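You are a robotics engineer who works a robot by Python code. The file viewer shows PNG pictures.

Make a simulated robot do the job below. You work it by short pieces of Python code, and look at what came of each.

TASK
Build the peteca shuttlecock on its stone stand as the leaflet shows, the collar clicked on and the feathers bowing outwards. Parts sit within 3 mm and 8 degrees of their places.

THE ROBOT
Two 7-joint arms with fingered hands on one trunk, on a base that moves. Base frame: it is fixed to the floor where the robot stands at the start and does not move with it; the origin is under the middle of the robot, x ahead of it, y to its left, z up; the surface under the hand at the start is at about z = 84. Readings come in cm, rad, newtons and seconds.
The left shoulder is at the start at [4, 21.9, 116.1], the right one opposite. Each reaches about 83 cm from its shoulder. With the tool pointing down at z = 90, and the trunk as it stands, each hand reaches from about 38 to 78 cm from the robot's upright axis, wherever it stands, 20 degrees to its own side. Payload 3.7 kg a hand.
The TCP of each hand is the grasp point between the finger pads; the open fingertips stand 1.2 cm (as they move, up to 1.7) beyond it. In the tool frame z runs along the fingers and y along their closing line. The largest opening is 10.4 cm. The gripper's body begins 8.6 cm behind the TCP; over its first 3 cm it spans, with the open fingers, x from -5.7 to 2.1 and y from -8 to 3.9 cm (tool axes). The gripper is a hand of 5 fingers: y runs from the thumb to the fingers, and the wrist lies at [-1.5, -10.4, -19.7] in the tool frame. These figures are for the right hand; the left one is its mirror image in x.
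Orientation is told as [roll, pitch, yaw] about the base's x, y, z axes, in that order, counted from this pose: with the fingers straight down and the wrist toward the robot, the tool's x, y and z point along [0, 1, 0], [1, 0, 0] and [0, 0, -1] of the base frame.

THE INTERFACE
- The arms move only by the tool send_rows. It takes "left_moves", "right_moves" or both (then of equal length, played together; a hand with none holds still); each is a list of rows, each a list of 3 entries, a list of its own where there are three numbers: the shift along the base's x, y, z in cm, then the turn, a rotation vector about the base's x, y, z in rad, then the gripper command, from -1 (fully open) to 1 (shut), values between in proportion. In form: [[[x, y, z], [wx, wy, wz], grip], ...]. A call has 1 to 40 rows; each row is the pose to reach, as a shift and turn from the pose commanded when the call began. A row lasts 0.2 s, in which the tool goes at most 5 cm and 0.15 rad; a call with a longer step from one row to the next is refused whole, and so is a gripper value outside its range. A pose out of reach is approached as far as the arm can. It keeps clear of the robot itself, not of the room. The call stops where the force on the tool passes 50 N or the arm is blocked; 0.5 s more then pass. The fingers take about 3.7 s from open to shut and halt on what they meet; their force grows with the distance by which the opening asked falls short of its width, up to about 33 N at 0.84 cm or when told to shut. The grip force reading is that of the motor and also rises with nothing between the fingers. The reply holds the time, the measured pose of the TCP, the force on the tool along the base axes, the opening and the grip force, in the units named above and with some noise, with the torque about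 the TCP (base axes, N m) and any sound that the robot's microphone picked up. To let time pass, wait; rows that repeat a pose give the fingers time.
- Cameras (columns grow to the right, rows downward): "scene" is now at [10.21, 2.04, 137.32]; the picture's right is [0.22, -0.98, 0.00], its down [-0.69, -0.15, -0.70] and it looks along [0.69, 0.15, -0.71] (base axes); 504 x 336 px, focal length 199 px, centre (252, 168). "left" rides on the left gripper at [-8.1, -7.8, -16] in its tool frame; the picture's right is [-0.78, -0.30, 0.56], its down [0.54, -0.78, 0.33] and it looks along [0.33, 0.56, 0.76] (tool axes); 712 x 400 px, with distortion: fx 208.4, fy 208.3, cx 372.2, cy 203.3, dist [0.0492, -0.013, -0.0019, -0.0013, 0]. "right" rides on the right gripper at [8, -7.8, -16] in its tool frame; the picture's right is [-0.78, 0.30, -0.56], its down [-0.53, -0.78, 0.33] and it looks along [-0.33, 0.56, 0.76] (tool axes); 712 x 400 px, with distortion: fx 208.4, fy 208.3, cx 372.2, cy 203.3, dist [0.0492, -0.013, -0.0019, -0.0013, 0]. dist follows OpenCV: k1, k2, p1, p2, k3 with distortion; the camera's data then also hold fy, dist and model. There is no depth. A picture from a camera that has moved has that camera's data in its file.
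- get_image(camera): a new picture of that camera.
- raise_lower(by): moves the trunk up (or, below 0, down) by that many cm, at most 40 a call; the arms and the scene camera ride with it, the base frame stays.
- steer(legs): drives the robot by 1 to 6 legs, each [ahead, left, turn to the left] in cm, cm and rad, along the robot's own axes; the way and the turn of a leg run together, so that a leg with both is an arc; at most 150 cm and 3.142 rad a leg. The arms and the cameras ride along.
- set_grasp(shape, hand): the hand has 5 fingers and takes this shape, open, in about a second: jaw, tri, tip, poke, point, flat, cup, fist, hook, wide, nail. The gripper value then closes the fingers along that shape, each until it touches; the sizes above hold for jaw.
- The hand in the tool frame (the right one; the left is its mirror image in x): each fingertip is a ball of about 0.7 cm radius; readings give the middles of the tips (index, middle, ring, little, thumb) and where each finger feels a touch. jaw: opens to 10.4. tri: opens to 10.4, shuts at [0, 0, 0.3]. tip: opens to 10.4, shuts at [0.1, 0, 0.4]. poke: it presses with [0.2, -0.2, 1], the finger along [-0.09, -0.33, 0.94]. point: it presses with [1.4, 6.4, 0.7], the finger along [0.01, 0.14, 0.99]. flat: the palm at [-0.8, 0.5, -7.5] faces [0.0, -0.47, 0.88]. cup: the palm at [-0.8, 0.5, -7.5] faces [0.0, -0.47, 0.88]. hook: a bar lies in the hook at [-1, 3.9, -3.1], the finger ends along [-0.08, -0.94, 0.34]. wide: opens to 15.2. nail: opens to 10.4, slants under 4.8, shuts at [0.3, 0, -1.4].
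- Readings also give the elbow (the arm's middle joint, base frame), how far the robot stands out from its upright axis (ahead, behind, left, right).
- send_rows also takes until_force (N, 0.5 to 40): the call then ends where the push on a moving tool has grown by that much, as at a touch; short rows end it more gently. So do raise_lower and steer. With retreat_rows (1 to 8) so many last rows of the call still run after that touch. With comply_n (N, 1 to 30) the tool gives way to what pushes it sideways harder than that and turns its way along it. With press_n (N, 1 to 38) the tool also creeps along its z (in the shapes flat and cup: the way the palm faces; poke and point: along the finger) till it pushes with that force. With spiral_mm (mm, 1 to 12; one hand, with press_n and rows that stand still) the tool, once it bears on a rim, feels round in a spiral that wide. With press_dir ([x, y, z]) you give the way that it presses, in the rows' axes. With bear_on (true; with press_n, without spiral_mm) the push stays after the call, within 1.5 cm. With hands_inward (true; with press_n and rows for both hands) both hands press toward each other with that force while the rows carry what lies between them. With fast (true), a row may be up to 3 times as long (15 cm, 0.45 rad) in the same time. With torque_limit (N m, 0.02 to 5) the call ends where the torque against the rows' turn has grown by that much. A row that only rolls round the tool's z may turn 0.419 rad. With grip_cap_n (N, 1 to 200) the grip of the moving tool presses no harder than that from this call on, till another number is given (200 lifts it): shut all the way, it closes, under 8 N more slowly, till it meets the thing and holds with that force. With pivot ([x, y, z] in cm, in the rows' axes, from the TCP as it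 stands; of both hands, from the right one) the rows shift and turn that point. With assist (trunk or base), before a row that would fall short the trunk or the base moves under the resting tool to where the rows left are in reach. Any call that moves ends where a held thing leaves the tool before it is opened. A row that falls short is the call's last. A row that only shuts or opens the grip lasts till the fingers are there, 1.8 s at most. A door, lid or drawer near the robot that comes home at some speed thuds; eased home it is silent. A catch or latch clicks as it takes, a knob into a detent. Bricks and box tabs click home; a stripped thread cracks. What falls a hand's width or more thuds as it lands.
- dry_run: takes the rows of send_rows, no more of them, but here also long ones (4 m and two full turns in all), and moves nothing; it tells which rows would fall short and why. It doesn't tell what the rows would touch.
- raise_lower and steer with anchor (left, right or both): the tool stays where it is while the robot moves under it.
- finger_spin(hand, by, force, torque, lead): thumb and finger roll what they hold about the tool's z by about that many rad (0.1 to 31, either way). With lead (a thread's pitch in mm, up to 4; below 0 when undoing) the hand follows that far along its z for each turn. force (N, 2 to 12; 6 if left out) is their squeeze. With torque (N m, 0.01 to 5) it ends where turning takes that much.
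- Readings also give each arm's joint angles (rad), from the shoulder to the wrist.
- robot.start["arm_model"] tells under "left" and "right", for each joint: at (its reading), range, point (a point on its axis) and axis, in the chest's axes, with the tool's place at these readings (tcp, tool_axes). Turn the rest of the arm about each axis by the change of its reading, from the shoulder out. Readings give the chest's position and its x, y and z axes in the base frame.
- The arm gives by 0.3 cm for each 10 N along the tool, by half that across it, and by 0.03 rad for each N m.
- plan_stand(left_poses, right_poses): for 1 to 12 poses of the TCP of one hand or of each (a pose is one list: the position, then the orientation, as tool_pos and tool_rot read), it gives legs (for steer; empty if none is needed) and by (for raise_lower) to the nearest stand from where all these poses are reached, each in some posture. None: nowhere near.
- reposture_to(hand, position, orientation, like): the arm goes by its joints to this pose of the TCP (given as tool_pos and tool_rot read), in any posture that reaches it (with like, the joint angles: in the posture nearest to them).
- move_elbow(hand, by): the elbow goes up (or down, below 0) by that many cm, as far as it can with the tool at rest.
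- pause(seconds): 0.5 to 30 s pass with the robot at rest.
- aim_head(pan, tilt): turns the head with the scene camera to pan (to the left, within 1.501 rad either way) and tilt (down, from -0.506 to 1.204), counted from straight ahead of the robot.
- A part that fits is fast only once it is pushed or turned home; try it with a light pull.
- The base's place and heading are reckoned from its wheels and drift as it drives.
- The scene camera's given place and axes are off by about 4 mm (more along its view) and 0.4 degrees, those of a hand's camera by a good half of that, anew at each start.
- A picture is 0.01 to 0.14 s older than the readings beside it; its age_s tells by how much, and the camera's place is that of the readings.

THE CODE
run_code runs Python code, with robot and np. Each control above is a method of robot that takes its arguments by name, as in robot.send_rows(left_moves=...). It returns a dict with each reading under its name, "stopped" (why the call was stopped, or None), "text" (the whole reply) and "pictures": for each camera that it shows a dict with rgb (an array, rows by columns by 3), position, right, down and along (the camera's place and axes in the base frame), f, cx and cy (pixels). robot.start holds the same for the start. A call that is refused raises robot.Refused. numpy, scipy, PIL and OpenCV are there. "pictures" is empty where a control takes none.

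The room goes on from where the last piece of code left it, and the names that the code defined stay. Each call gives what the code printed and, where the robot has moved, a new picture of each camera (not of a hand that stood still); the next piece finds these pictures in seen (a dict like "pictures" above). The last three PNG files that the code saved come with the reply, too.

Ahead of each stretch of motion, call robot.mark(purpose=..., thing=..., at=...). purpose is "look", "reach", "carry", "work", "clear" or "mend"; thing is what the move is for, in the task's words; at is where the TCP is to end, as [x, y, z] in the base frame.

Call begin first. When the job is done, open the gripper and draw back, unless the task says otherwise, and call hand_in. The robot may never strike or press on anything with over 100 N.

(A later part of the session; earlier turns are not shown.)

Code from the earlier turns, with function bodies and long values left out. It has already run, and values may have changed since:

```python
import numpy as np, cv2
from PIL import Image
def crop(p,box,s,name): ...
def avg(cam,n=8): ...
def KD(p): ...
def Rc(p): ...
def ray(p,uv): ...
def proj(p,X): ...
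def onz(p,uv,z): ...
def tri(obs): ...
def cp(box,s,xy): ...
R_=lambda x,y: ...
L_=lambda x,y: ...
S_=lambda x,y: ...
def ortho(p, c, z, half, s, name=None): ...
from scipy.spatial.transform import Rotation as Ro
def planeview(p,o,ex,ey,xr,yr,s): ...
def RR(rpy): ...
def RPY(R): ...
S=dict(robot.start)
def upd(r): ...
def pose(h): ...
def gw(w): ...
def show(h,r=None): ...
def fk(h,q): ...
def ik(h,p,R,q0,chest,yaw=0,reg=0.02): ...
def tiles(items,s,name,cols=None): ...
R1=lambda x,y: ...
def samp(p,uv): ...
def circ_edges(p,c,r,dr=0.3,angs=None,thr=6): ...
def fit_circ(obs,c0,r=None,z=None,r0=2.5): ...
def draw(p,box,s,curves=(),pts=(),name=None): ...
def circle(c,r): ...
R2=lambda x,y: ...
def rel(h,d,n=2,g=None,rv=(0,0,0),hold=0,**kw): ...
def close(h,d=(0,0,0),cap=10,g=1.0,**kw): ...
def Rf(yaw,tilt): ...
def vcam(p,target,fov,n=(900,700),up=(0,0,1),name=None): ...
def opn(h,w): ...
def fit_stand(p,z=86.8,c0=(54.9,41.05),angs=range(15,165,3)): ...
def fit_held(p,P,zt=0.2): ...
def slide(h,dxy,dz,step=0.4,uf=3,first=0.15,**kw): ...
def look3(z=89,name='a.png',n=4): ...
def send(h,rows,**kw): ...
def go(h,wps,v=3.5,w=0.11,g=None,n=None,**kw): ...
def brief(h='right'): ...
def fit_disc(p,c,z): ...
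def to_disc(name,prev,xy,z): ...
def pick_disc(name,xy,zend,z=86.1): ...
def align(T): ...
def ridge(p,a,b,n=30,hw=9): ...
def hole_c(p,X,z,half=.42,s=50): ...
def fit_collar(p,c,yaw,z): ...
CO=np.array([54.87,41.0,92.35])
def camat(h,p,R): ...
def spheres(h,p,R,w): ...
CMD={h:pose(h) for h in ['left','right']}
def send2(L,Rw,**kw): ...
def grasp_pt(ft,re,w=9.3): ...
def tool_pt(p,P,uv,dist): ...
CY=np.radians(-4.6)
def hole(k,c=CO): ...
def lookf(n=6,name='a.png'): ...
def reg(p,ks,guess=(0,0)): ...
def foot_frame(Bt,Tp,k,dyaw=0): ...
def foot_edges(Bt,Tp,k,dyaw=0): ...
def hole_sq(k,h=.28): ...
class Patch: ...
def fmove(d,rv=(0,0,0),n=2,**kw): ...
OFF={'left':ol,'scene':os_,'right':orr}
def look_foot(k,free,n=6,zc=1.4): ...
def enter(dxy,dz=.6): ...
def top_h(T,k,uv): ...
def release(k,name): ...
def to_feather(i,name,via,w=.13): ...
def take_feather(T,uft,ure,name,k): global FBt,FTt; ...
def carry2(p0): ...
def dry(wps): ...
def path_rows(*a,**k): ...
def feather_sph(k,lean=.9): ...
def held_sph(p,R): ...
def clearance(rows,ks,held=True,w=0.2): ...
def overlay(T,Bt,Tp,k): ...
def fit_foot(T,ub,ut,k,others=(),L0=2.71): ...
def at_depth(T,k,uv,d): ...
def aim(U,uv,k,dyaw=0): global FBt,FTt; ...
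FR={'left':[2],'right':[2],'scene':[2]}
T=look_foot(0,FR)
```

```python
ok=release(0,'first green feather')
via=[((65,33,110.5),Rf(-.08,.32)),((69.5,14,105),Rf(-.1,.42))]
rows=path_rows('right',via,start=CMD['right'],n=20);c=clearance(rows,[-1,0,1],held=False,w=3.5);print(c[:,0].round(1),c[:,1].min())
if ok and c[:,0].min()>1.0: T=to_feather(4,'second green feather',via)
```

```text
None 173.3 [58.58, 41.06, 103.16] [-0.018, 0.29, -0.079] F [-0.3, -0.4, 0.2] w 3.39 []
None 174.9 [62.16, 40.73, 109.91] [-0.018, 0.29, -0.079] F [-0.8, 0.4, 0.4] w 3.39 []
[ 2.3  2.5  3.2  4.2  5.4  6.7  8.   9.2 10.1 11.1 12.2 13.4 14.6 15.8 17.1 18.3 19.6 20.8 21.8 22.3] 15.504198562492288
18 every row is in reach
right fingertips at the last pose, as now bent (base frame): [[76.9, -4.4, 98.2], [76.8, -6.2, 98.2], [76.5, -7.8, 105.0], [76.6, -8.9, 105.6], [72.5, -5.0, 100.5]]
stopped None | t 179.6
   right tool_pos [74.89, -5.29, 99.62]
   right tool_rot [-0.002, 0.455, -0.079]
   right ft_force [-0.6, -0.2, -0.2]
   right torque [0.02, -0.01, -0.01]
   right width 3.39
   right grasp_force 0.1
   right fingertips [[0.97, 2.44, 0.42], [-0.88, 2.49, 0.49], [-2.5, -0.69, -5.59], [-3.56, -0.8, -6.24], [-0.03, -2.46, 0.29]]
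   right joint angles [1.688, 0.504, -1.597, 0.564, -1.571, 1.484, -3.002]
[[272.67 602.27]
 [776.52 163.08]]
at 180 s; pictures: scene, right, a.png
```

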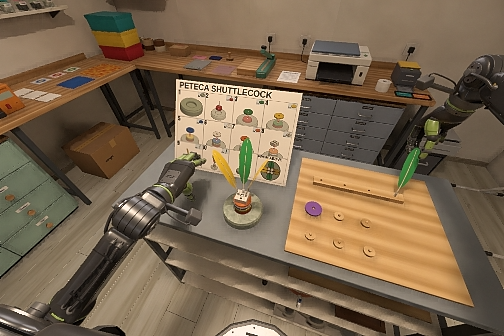

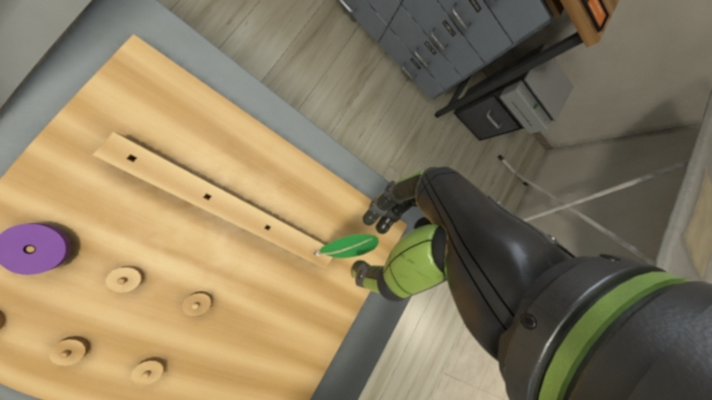

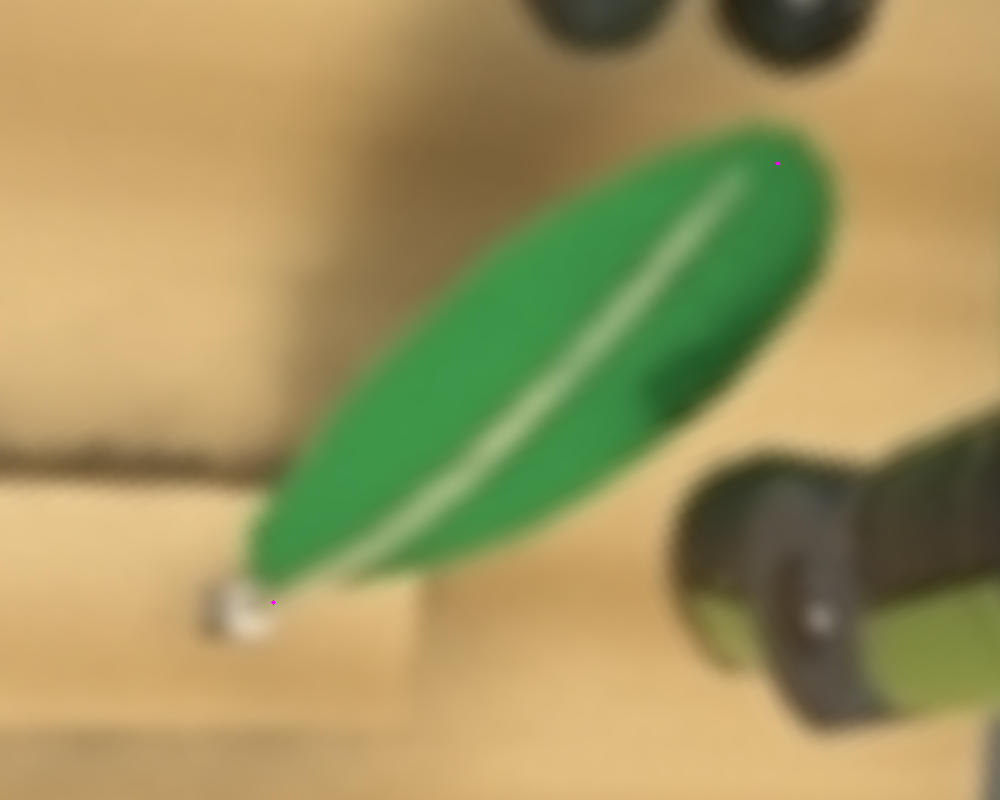

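```python
FBt=np.array([0.03,1.67,12.76])
U=take_feather(T,(247,614),(741,176),'second green feather',2);print(S['right_joint angles'])
```

```text
[69.78 -4.49 87.35] [ 75.22  -4.91 100.55] [73.33 -4.77 96.96]
None 181.1 [73.42, -4.72, 97.07] [-0.002, 0.455, -0.079] F [-0.5, 0.1, 1.4] w 1.49 []
None 182.3 [73.42, -4.73, 97.1] [-0.002, 0.455, -0.079] F [-0.4, -0.3, 0.3] w 0.0 ['right_touch: [[0.84, 0.12, 0.46], [-0.83, 0.1, 0.44], -, -, [0.08, -0.09, 0.29]]']
None 184.2 [73.53, -4.9, 99.49] [-0.002, 0.455, -0.079] F [0.7, 0.0, 0.0] w 0.0 ['right_touch: [[0.9, 0.11, 0.34], [-0.83, 0.13, 0.34], -, -, [-0.07, -0.06, 0.34]]']
[1.689, 0.59, -1.597, 0.747, -1.58, 1.484, -2.904]
at 184 s; pictures: scene, right, b.png
```

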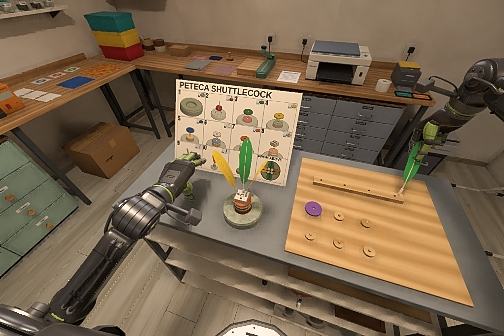

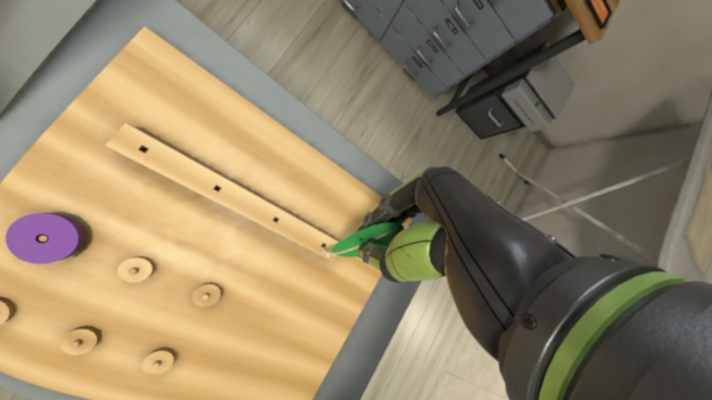

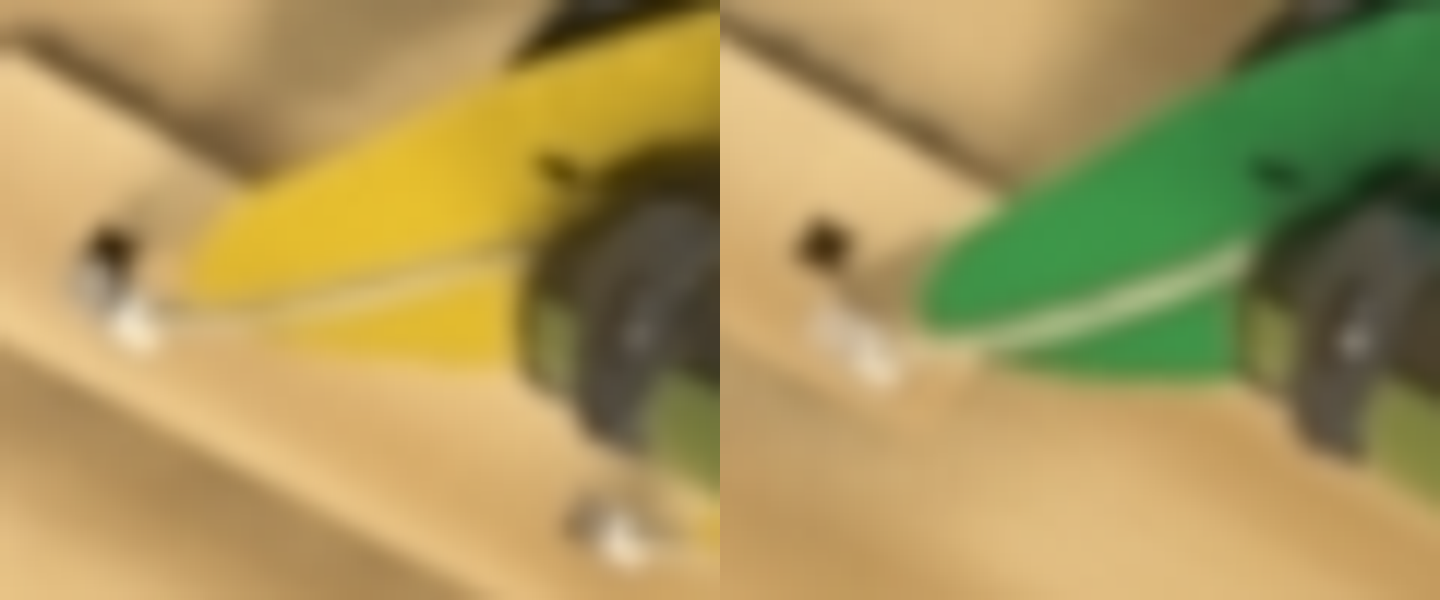

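```python
Rg=aim(U,(327.4,254.7),2,dyaw=.03);tg=hole(2)+[-.1,0.4,.9]-Rg@FBt;p0=CMD['right'][0];print(tg)
w_=[(p0+[-3,1.5,2.5],Rf(-.3,.42)),((57,13,105.5),Rf(-1.7,.34)),((46.5,29,107.3),Rf(-2.9,.32)),(tg+[-4,-2.5,1.3],Rf(-3.15,.32)),(tg+[-1.8,-.2,.8],Rg),(tg,Rg)]
rows=path_rows('right',w_,v=2.6,w=.125,start=CMD['right']);c=clearance(rows,[-1,0,1]);print(len(rows),c.T.round(1)[:,14:])
d=robot.dry_run(right_moves=rows);print(d['text'][:400])
if d['text'].startswith('every row') and c[:,0].min()>1.5 and c[:,1].min()>2 and c[:,3].min()>1.5:
    send('right',rows); show('right')
    T=lookf()
```

```text
[ 0.02  0.5  10.21] [ 0.02  1.34 12.8 ] [ 0.03 -0.    0.  ]
[ 51.02  41.65 105.84]
31 [[16.9 15.6 14.4 13.4 12.4 11.5 10.6  9.6  8.6  7.5  6.2  5.   4.7  5.2  5.3  4.3  3.4]
 [31.8 30.3 28.8 27.1 24.9 22.6 20.4 18.1 15.9 13.6 11.3  9.   6.9  5.5  5.   5.1  5.3]
 [18.8 17.2 15.7 14.3 13.1 11.9 10.8  9.6  8.4  7.1  5.6  4.2  3.2  2.8  2.2  1.1  0.5]
 [31.3 29.4 27.5 25.6 23.8 21.9 20.1 18.4 16.6 14.9 12.9 10.7  8.7  7.2  7.1  8.2  8.9]]
every row is in reach
right fingertips at the last pose, as now bent (base frame): [[50.4, 40.8, 105.2], [50.6, 42.6, 105.3], [49.6, 44.3, 112.2], [49.6, 45.5, 112.7], [51.7, 41.7, 105.8]]
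stopped None | t 191.4
   right tool_pos [51.01, 41.74, 105.89]
   right tool_rot [0.003, 0.316, 3.093]
   right ft_force [0.1, 0.6, 0.4]
   right torque [-0.02, 0.03, 0.01]
   right width 0.0
   right grasp_force 6.3
   right fingertips [[0.9, 0.53, 0.29], [-0.8, 0.59, 0.47], [-2.5, -0.55, -6.63], [-3.67, -0.59, -7.04], [0.05, -0.76, 0.29]]
   right joint angles [1.932, -0.194, -1.658, 1.103, -0.862, 1.669, 1.358]
  >> right_touch: [[0.8, 0.15, 0.41], [-0.84, 0.04, 0.36], -, -, [0.04, -0.12, 0.35]]
at 191 s; pictures: scene, right, a.png
```

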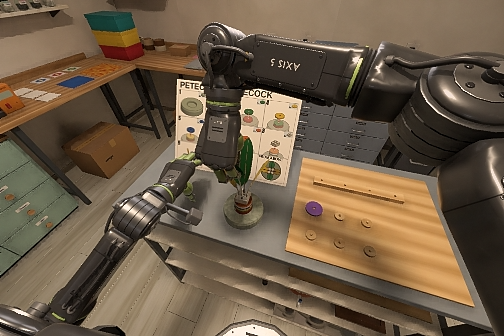

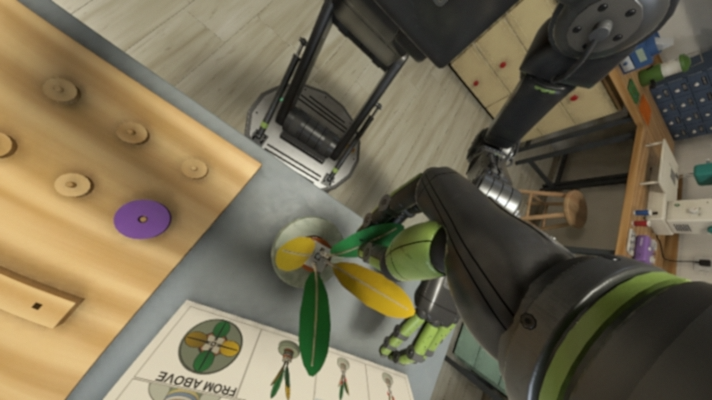

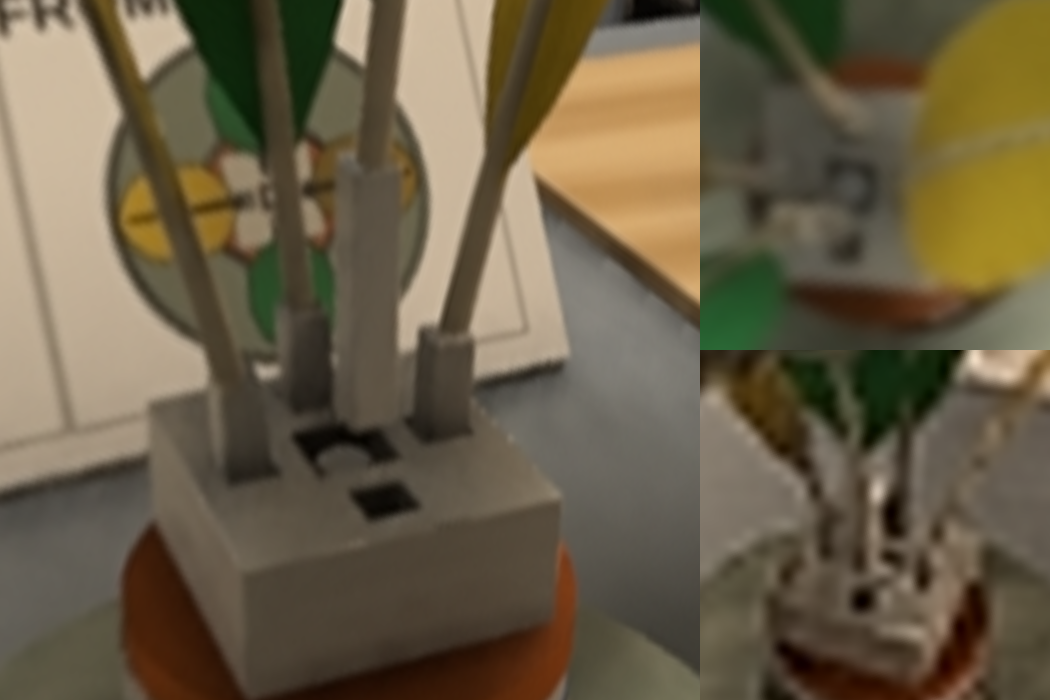

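```python
OFF['right']=(onz(T['vr'],(152,184),CO[2])-CO)[:2]
def reg_centre(p,guess):
    Mz=Ro.from_euler('z',CY).as_matrix();t=np.linspace(-1,1,7)
    ring=lambda h:np.array([[a*h,b*h,0] for s in [-1,1] for a,b in list(zip(t,[s]*7))+list(zip([s]*7,t))])@Mz.T
    g=np.arange(-.3,.301,.015);O=np.array([[guess[0]+a,guess[1]+b,0] for a in g for b in g])
    val=lambda h:samp(p,proj(p,(CO+O[:,None]+ring(h)).reshape(-1,3)).reshape(len(O),-1,2)).mean(-1)
    o=val(.66);sc=val(.36).mean(1)-np.minimum(o,np.median(o)).mean(1);off=O[sc.argmin()];q=dict(p);q['position']=p['position']-off;return q,off[:2]
def look4(n=10,zc=1.4):
    k=2;T={c:avg(c,n) for c in ['right','left','scene']};T['P']=pose('right');T['PL']=pose('left')
    for c in ['right','left']: T[c]['rgb']=np.clip(T[c]['rgb']*1.8,0,255).astype(np.uint8)
    T['pr'],OFF['right']=reg_centre(T['right'],OFF['right'])
    for c in ['left','scene']: q=dict(T[c]);q['position']=q['position']-np.r_[OFF[c],0];T['p'+c[0]]=q
    T['vl']=vcam(T['pl'],hole(k)+[0,0,zc],8.5,(500,900));T['vr']=vcam(T['pr'],hole(k)+[0,0,1],5.5,(500,900),up=Ro.from_euler('z',CY+(k+1)*np.pi/2).apply([1,0,0]));T['vs']=vcam(T['ps'],hole(k)+[0,0,zc],4,(500,900))
    Image.fromarray(np.hstack([draw(T[v],(0,0,500,900),1,pts=list(hole_sq(k))+[hole(k),CO]) for v in ['vl','vr','vs']])).save('a.png');print(OFF);return T
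OFF['left']=reg(T['left'],[2],OFF['left'])[1]
T=look4(zc=1.7);pp,Rr=T['P'];print('kin',pp+Rr@FBt-np.r_[OFF['right'],0]-hole(2))
```

```text
{'left': array([0.13, 0.3 ]), 'scene': array([-0.24, -0.04]), 'right': array([-0.18,  0.45])}
kin [0.09 0.01 0.96]
at 191 s; pictures: a.png
```

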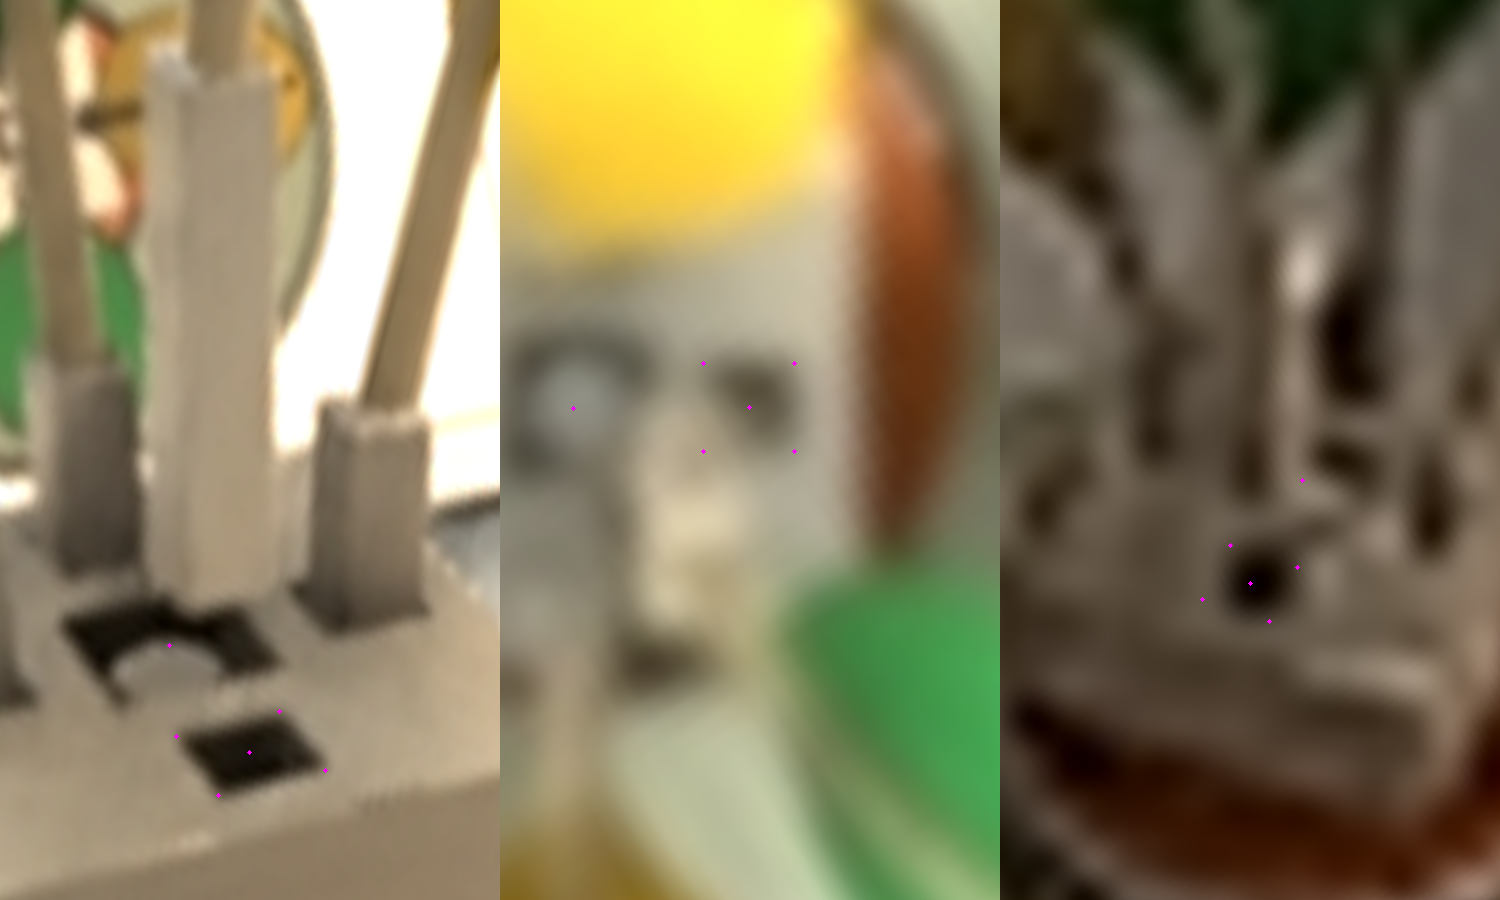

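```python
X,e=tri([(T['vl'],(212,72)),(T['vr'],(186,585))]);print(X-hole(2),e)
for db in [.2,.3,.4]:
    B_=at_depth(T,2,(211,585),db);print(db,B_-hole(2),np.linalg.norm(B_-X).round(2),proj(T['vr'],B_))
B_=at_depth(T,2,(211,585),.3);d=hole(2)-B_
fmove((d[0],d[1],d[2]+.3)); brief(); T=look4()
```

```text
[0.35 0.05 3.49] [array([-7.6, -2.2]), array([ 3. , -5.8])]
0.2 [0.26 0.07 0.84] 2.65 [206.62 457.94]
0.3 [0.35 0.03 0.78] 2.71 [191.22 449.34]
0.4 [ 0.44 -0.02  0.72] 2.77 [175.86 440.78]
None 192.3 [50.65, 41.73, 105.52] [0.003, 0.316, 3.093] F [0.2, -0.5, 0.3] w 0.0 ['right_touch: [[0.79, 0.09, 0.42], [-0.87, 0.16, 0.38], -, -, [0.03, -0.12, 0.26]]']
{'left': array([0.13, 0.3 ]), 'scene': array([-0.24, -0.04]), 'right': array([-0.21,  0.53])}
at 192 s; pictures: scene, right, a.png
```

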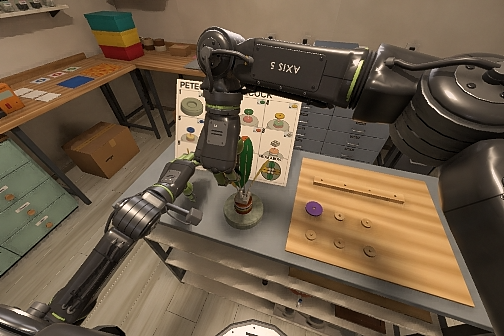

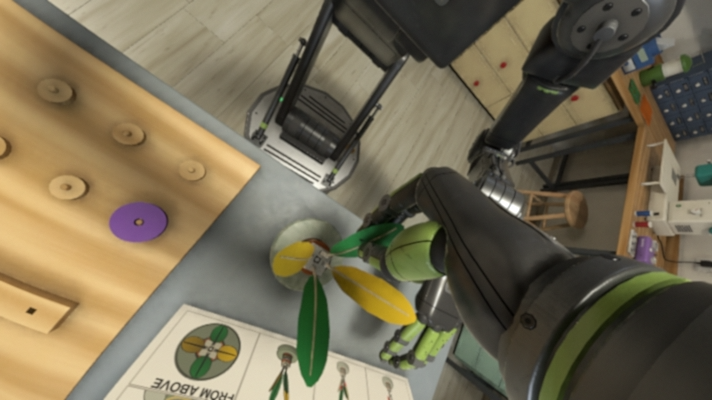

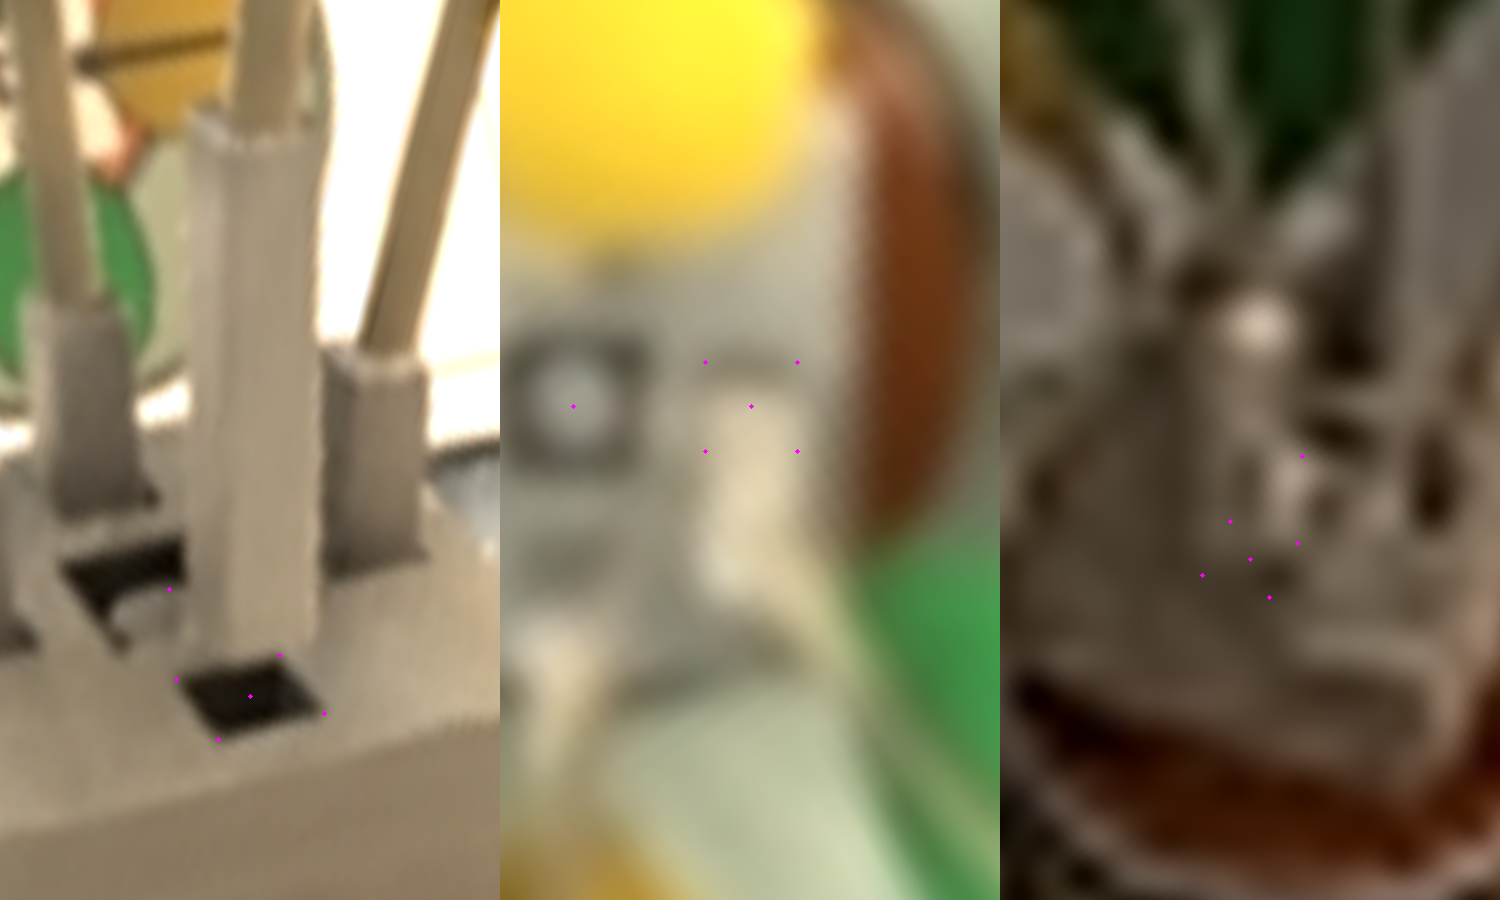

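```python
enter((0.01,0),.65); brief(); T=look4()
```

```text
stopped in row 4 (right hand): the force on the tool changed by as much as was asked; the commanded pose now lies on the row's line, as far along as the tool got 193.9 [50.61, 41.63, 104.9] [0.001, 0.314, 3.093] F [0.2, -0.4, 1.3] w 0.0 ['right_touch: [[0.92, 0.01, 0.39], [-0.8, 0.01, 0.3], -, -, [0.14, -0.13, 0.3]]']
{'left': array([0.13, 0.3 ]), 'scene': array([-0.24, -0.04]), 'right': array([-0.15,  0.45])}
at 194 s; pictures: scene, right, a.png
```

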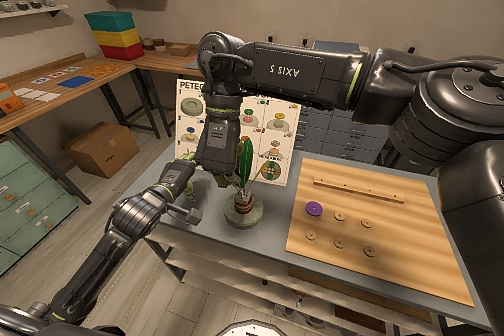

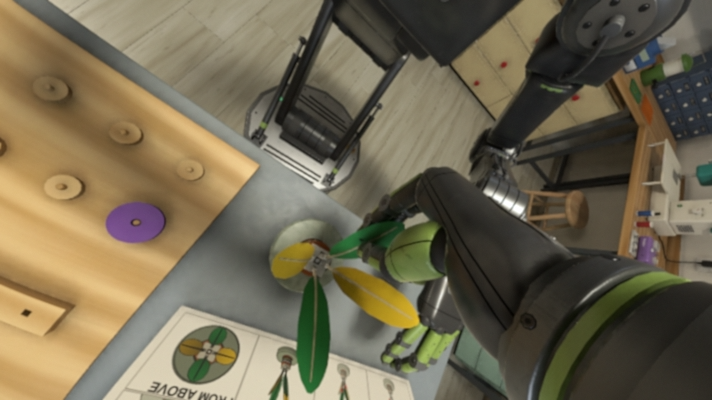

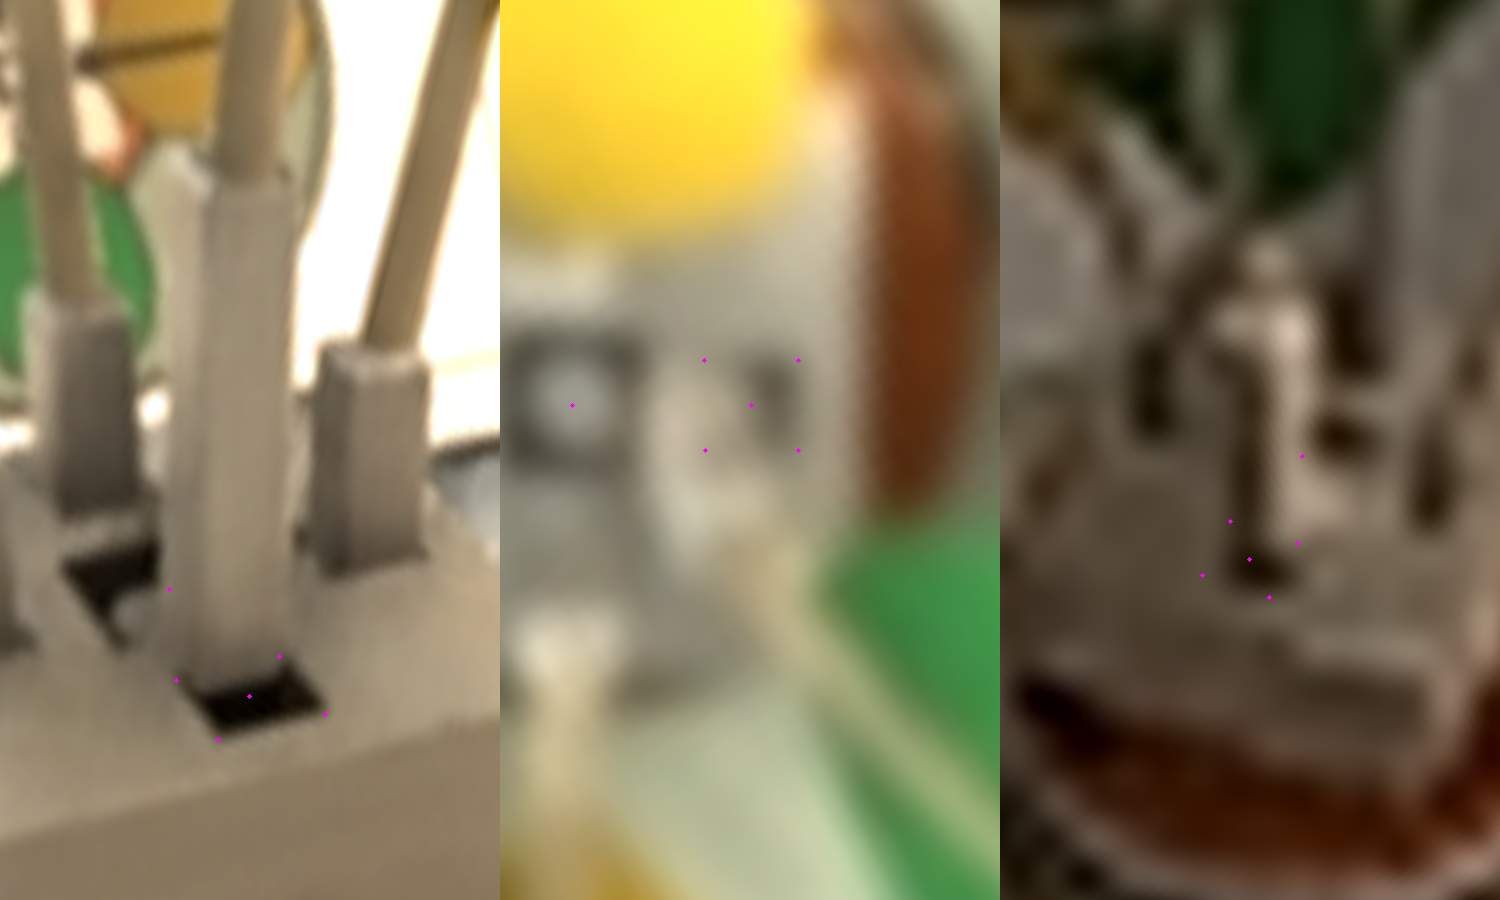

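```python
print(onz(T['vl'],(222,665),CO[2])-hole(2))
robot.mark(purpose='mend',thing='second green feather, on the rim of its socket',at=[50.5,41.65,103.2])
fmove((-.08,0,.35)); brief(); T=look4()
```

```text
[ 0.31 -0.01  0.  ]
None 194.6 [50.64, 41.64, 105.24] [0.002, 0.314, 3.093] F [0.1, -0.5, -0.3] w 0.0 ['right_touch: [[0.89, 0.05, 0.48], [-0.82, 0.02, 0.34], -, -, [0.17, -0.07, 0.35]]']
{'left': array([0.13, 0.3 ]), 'scene': array([-0.24, -0.04]), 'right': array([-0.16,  0.42])}
at 195 s; pictures: scene, right, a.png
```

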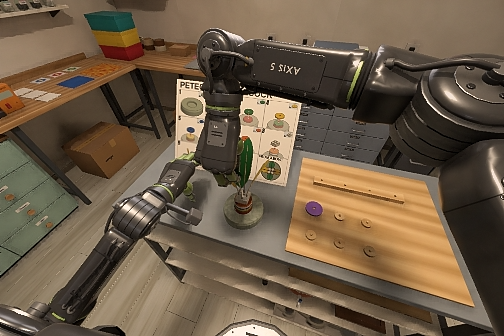

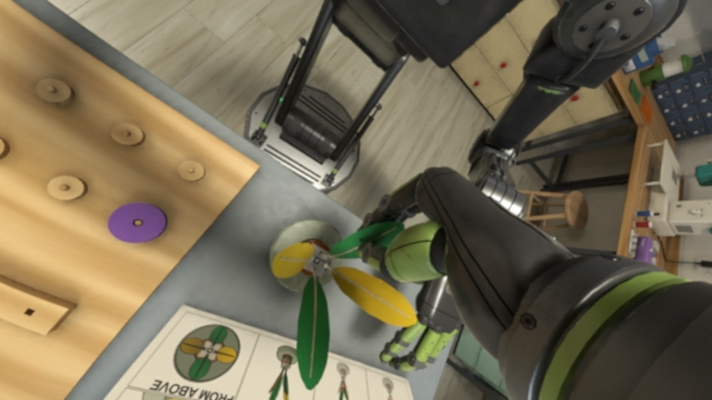

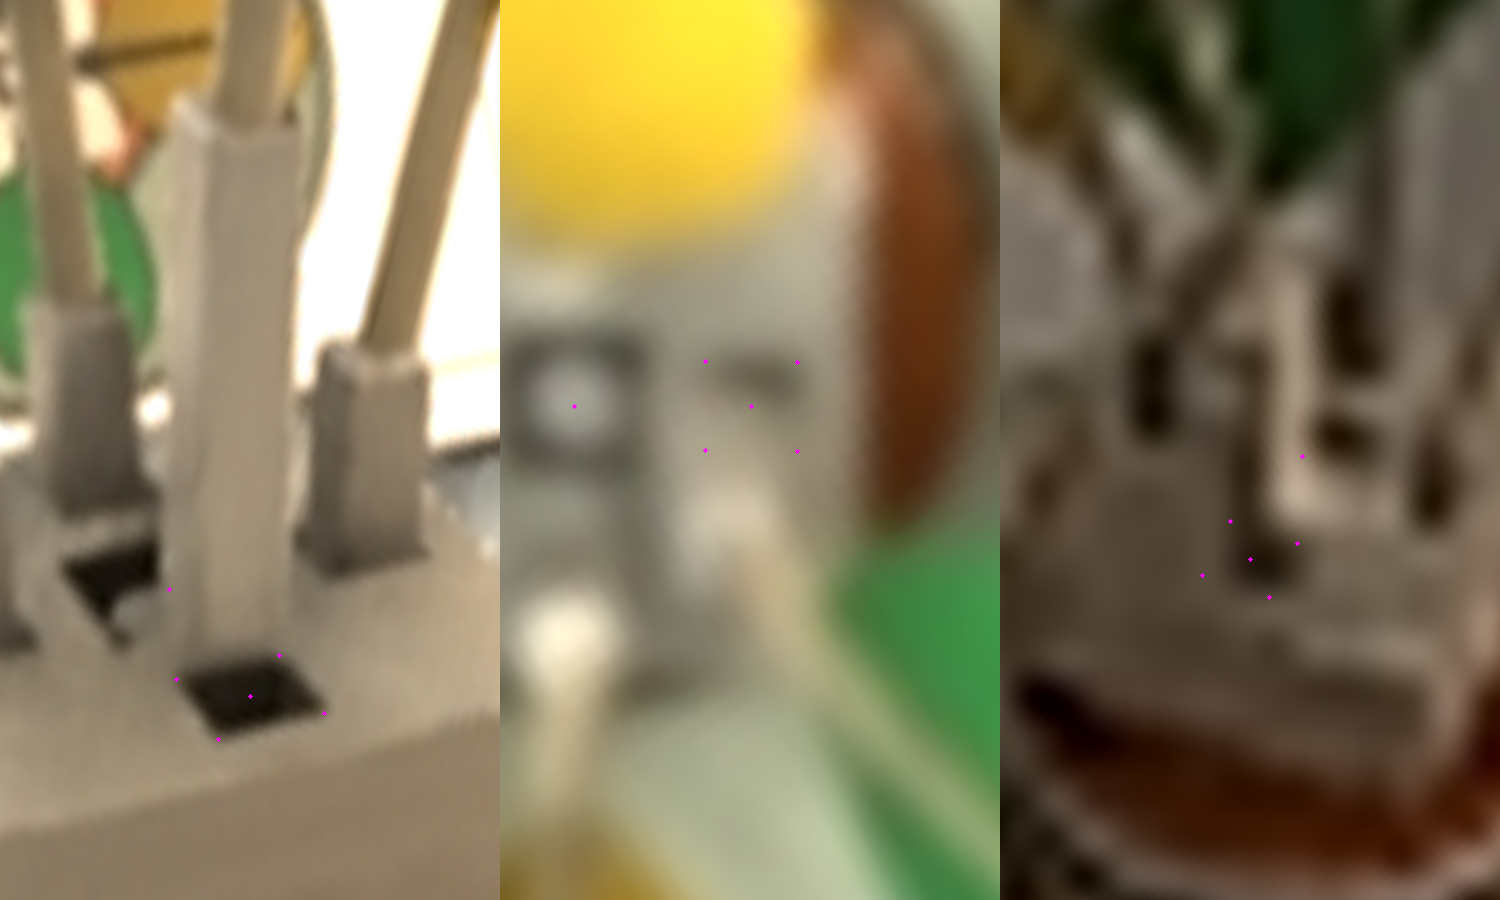

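```python
for db in [.1,.2,.3]:
    B_=at_depth(T,2,(223,620),db);print(db,B_-hole(2),proj(T['vr'],B_))
fmove((-.22,-.04,-.15)); brief(); T=look4()
```

```text
0.1 [0.15 0.07 0.38] [226.87 435.24]
0.2 [0.24 0.02 0.32] [211.67 426.38]
0.3 [ 0.33 -0.02  0.25] [196.52 417.55]
None 195.3 [50.32, 41.52, 105.14] [0.002, 0.317, 3.094] F [0.1, 0.3, 0.0] w 0.0 ['right_touch: [[0.87, 0.14, 0.38], [-0.82, 0.01, 0.32], -, -, [0.12, -0.12, 0.31]]']
{'left': array([0.13, 0.3 ]), 'scene': array([-0.24, -0.04]), 'right': array([-0.36,  0.36])}
at 195 s; pictures: scene, a.png
```

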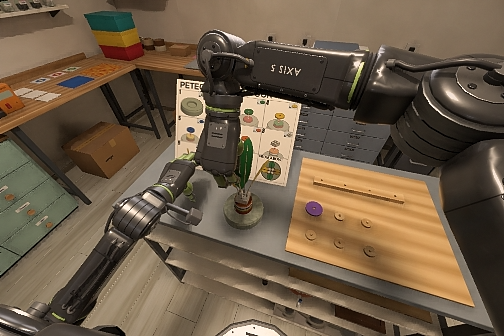

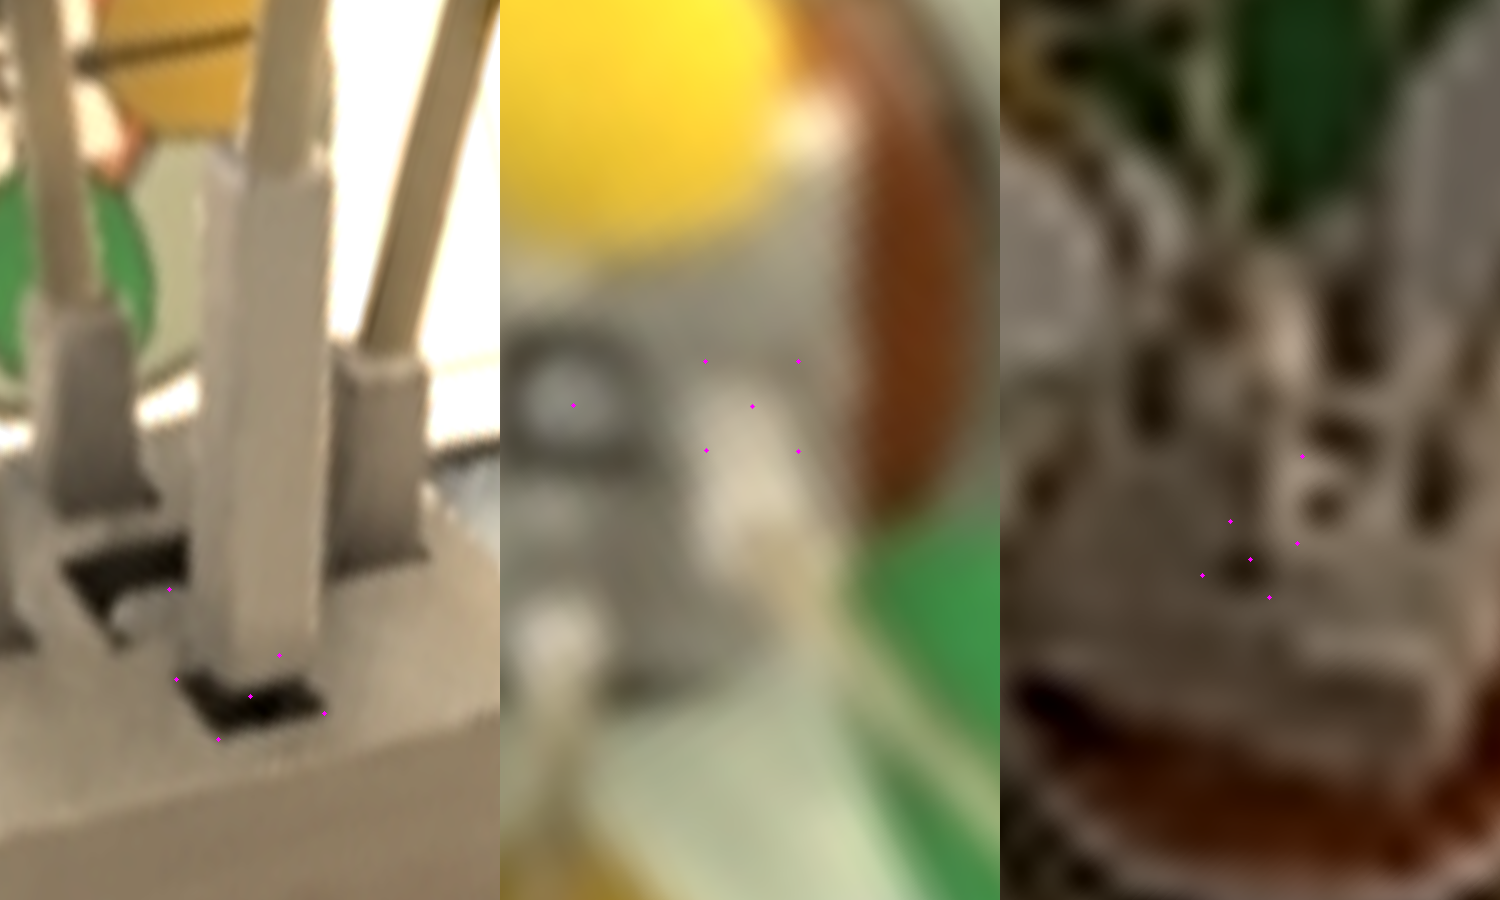

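```python
send('right',[[[-.09,.035,-z],[0,0,0],1.0] for z in [.02,.12,.26,.4]],until_force=2.5); brief(); T=look4()
```

```text
None 196.4 [50.43, 41.82, 104.66] [0.003, 0.317, 3.093] F [0.8, -0.4, 0.7] w 0.0 ['right_touch: [[0.9, 0.07, 0.36], [-0.78, 0.17, 0.38], -, -, [-0.02, -0.13, 0.41]]']
{'left': array([0.13, 0.3 ]), 'scene': array([-0.24, -0.04]), 'right': array([-0.18,  0.63])}
at 198 s; pictures: scene, right, a.png
```

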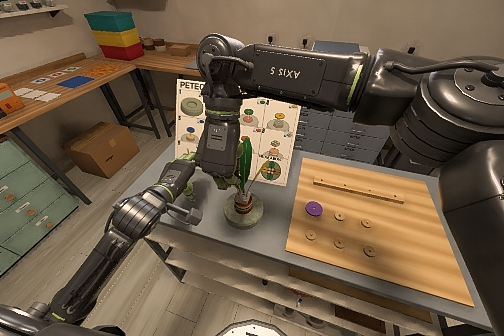

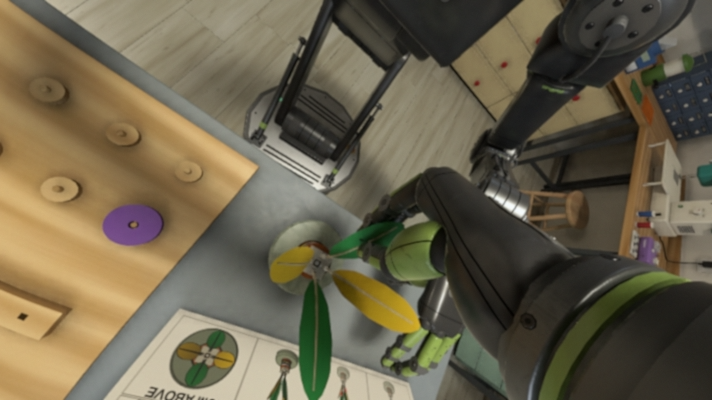

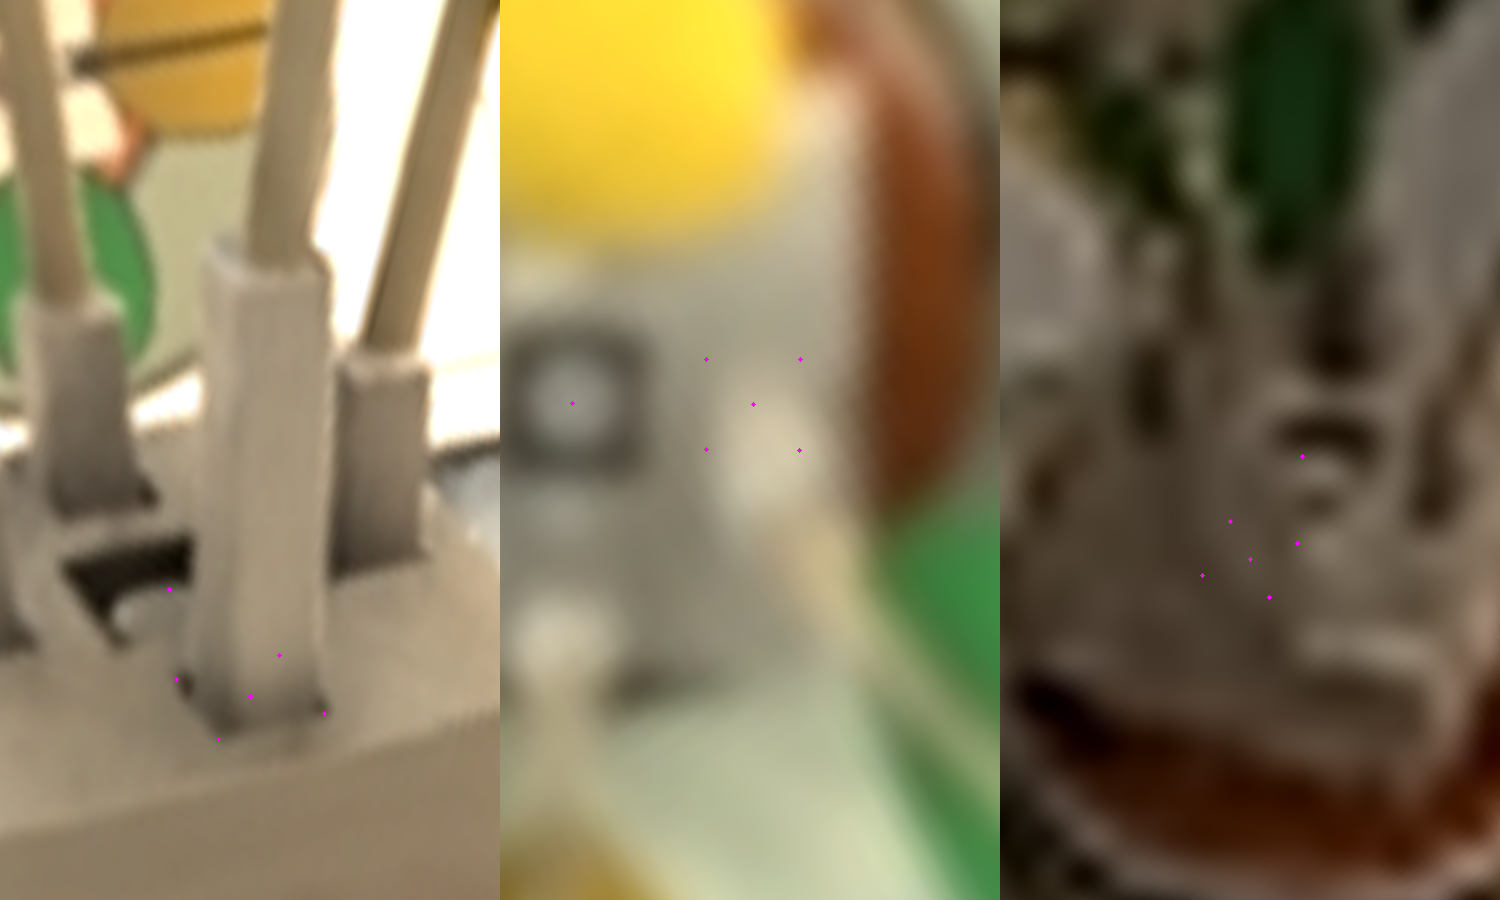

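```python
print(top_h(T,2,(268,258)))
robot.mark(purpose='carry',thing='second green feather',at=[50.5,41.7,103.2])
fmove((.1,0,-1.45),n=6,until_force=3); brief(); T=look4()
print([(v,top_h(T,2,(250,v))[2].round(2)) for v in [450,480,500,520]])
```

```text
[-0.04 -0.08  2.41]
None 200.0 [50.26, 41.66, 103.31] [0.001, 0.313, 3.094] F [-0.3, -0.7, 0.4] w 0.0 ['right_touch: [[0.83, 0.12, 0.45], [-0.83, 0.1, 0.41], -, -, [0.05, -0.09, 0.39]]']
{'left': array([0.13, 0.3 ]), 'scene': array([-0.24, -0.04]), 'right': array([-0.21,  0.48])}
[(450, np.float64(1.4)), (480, np.float64(1.23)), (500, np.float64(1.12)), (520, np.float64(1.01))]
at 200 s; pictures: scene, right, a.png
```

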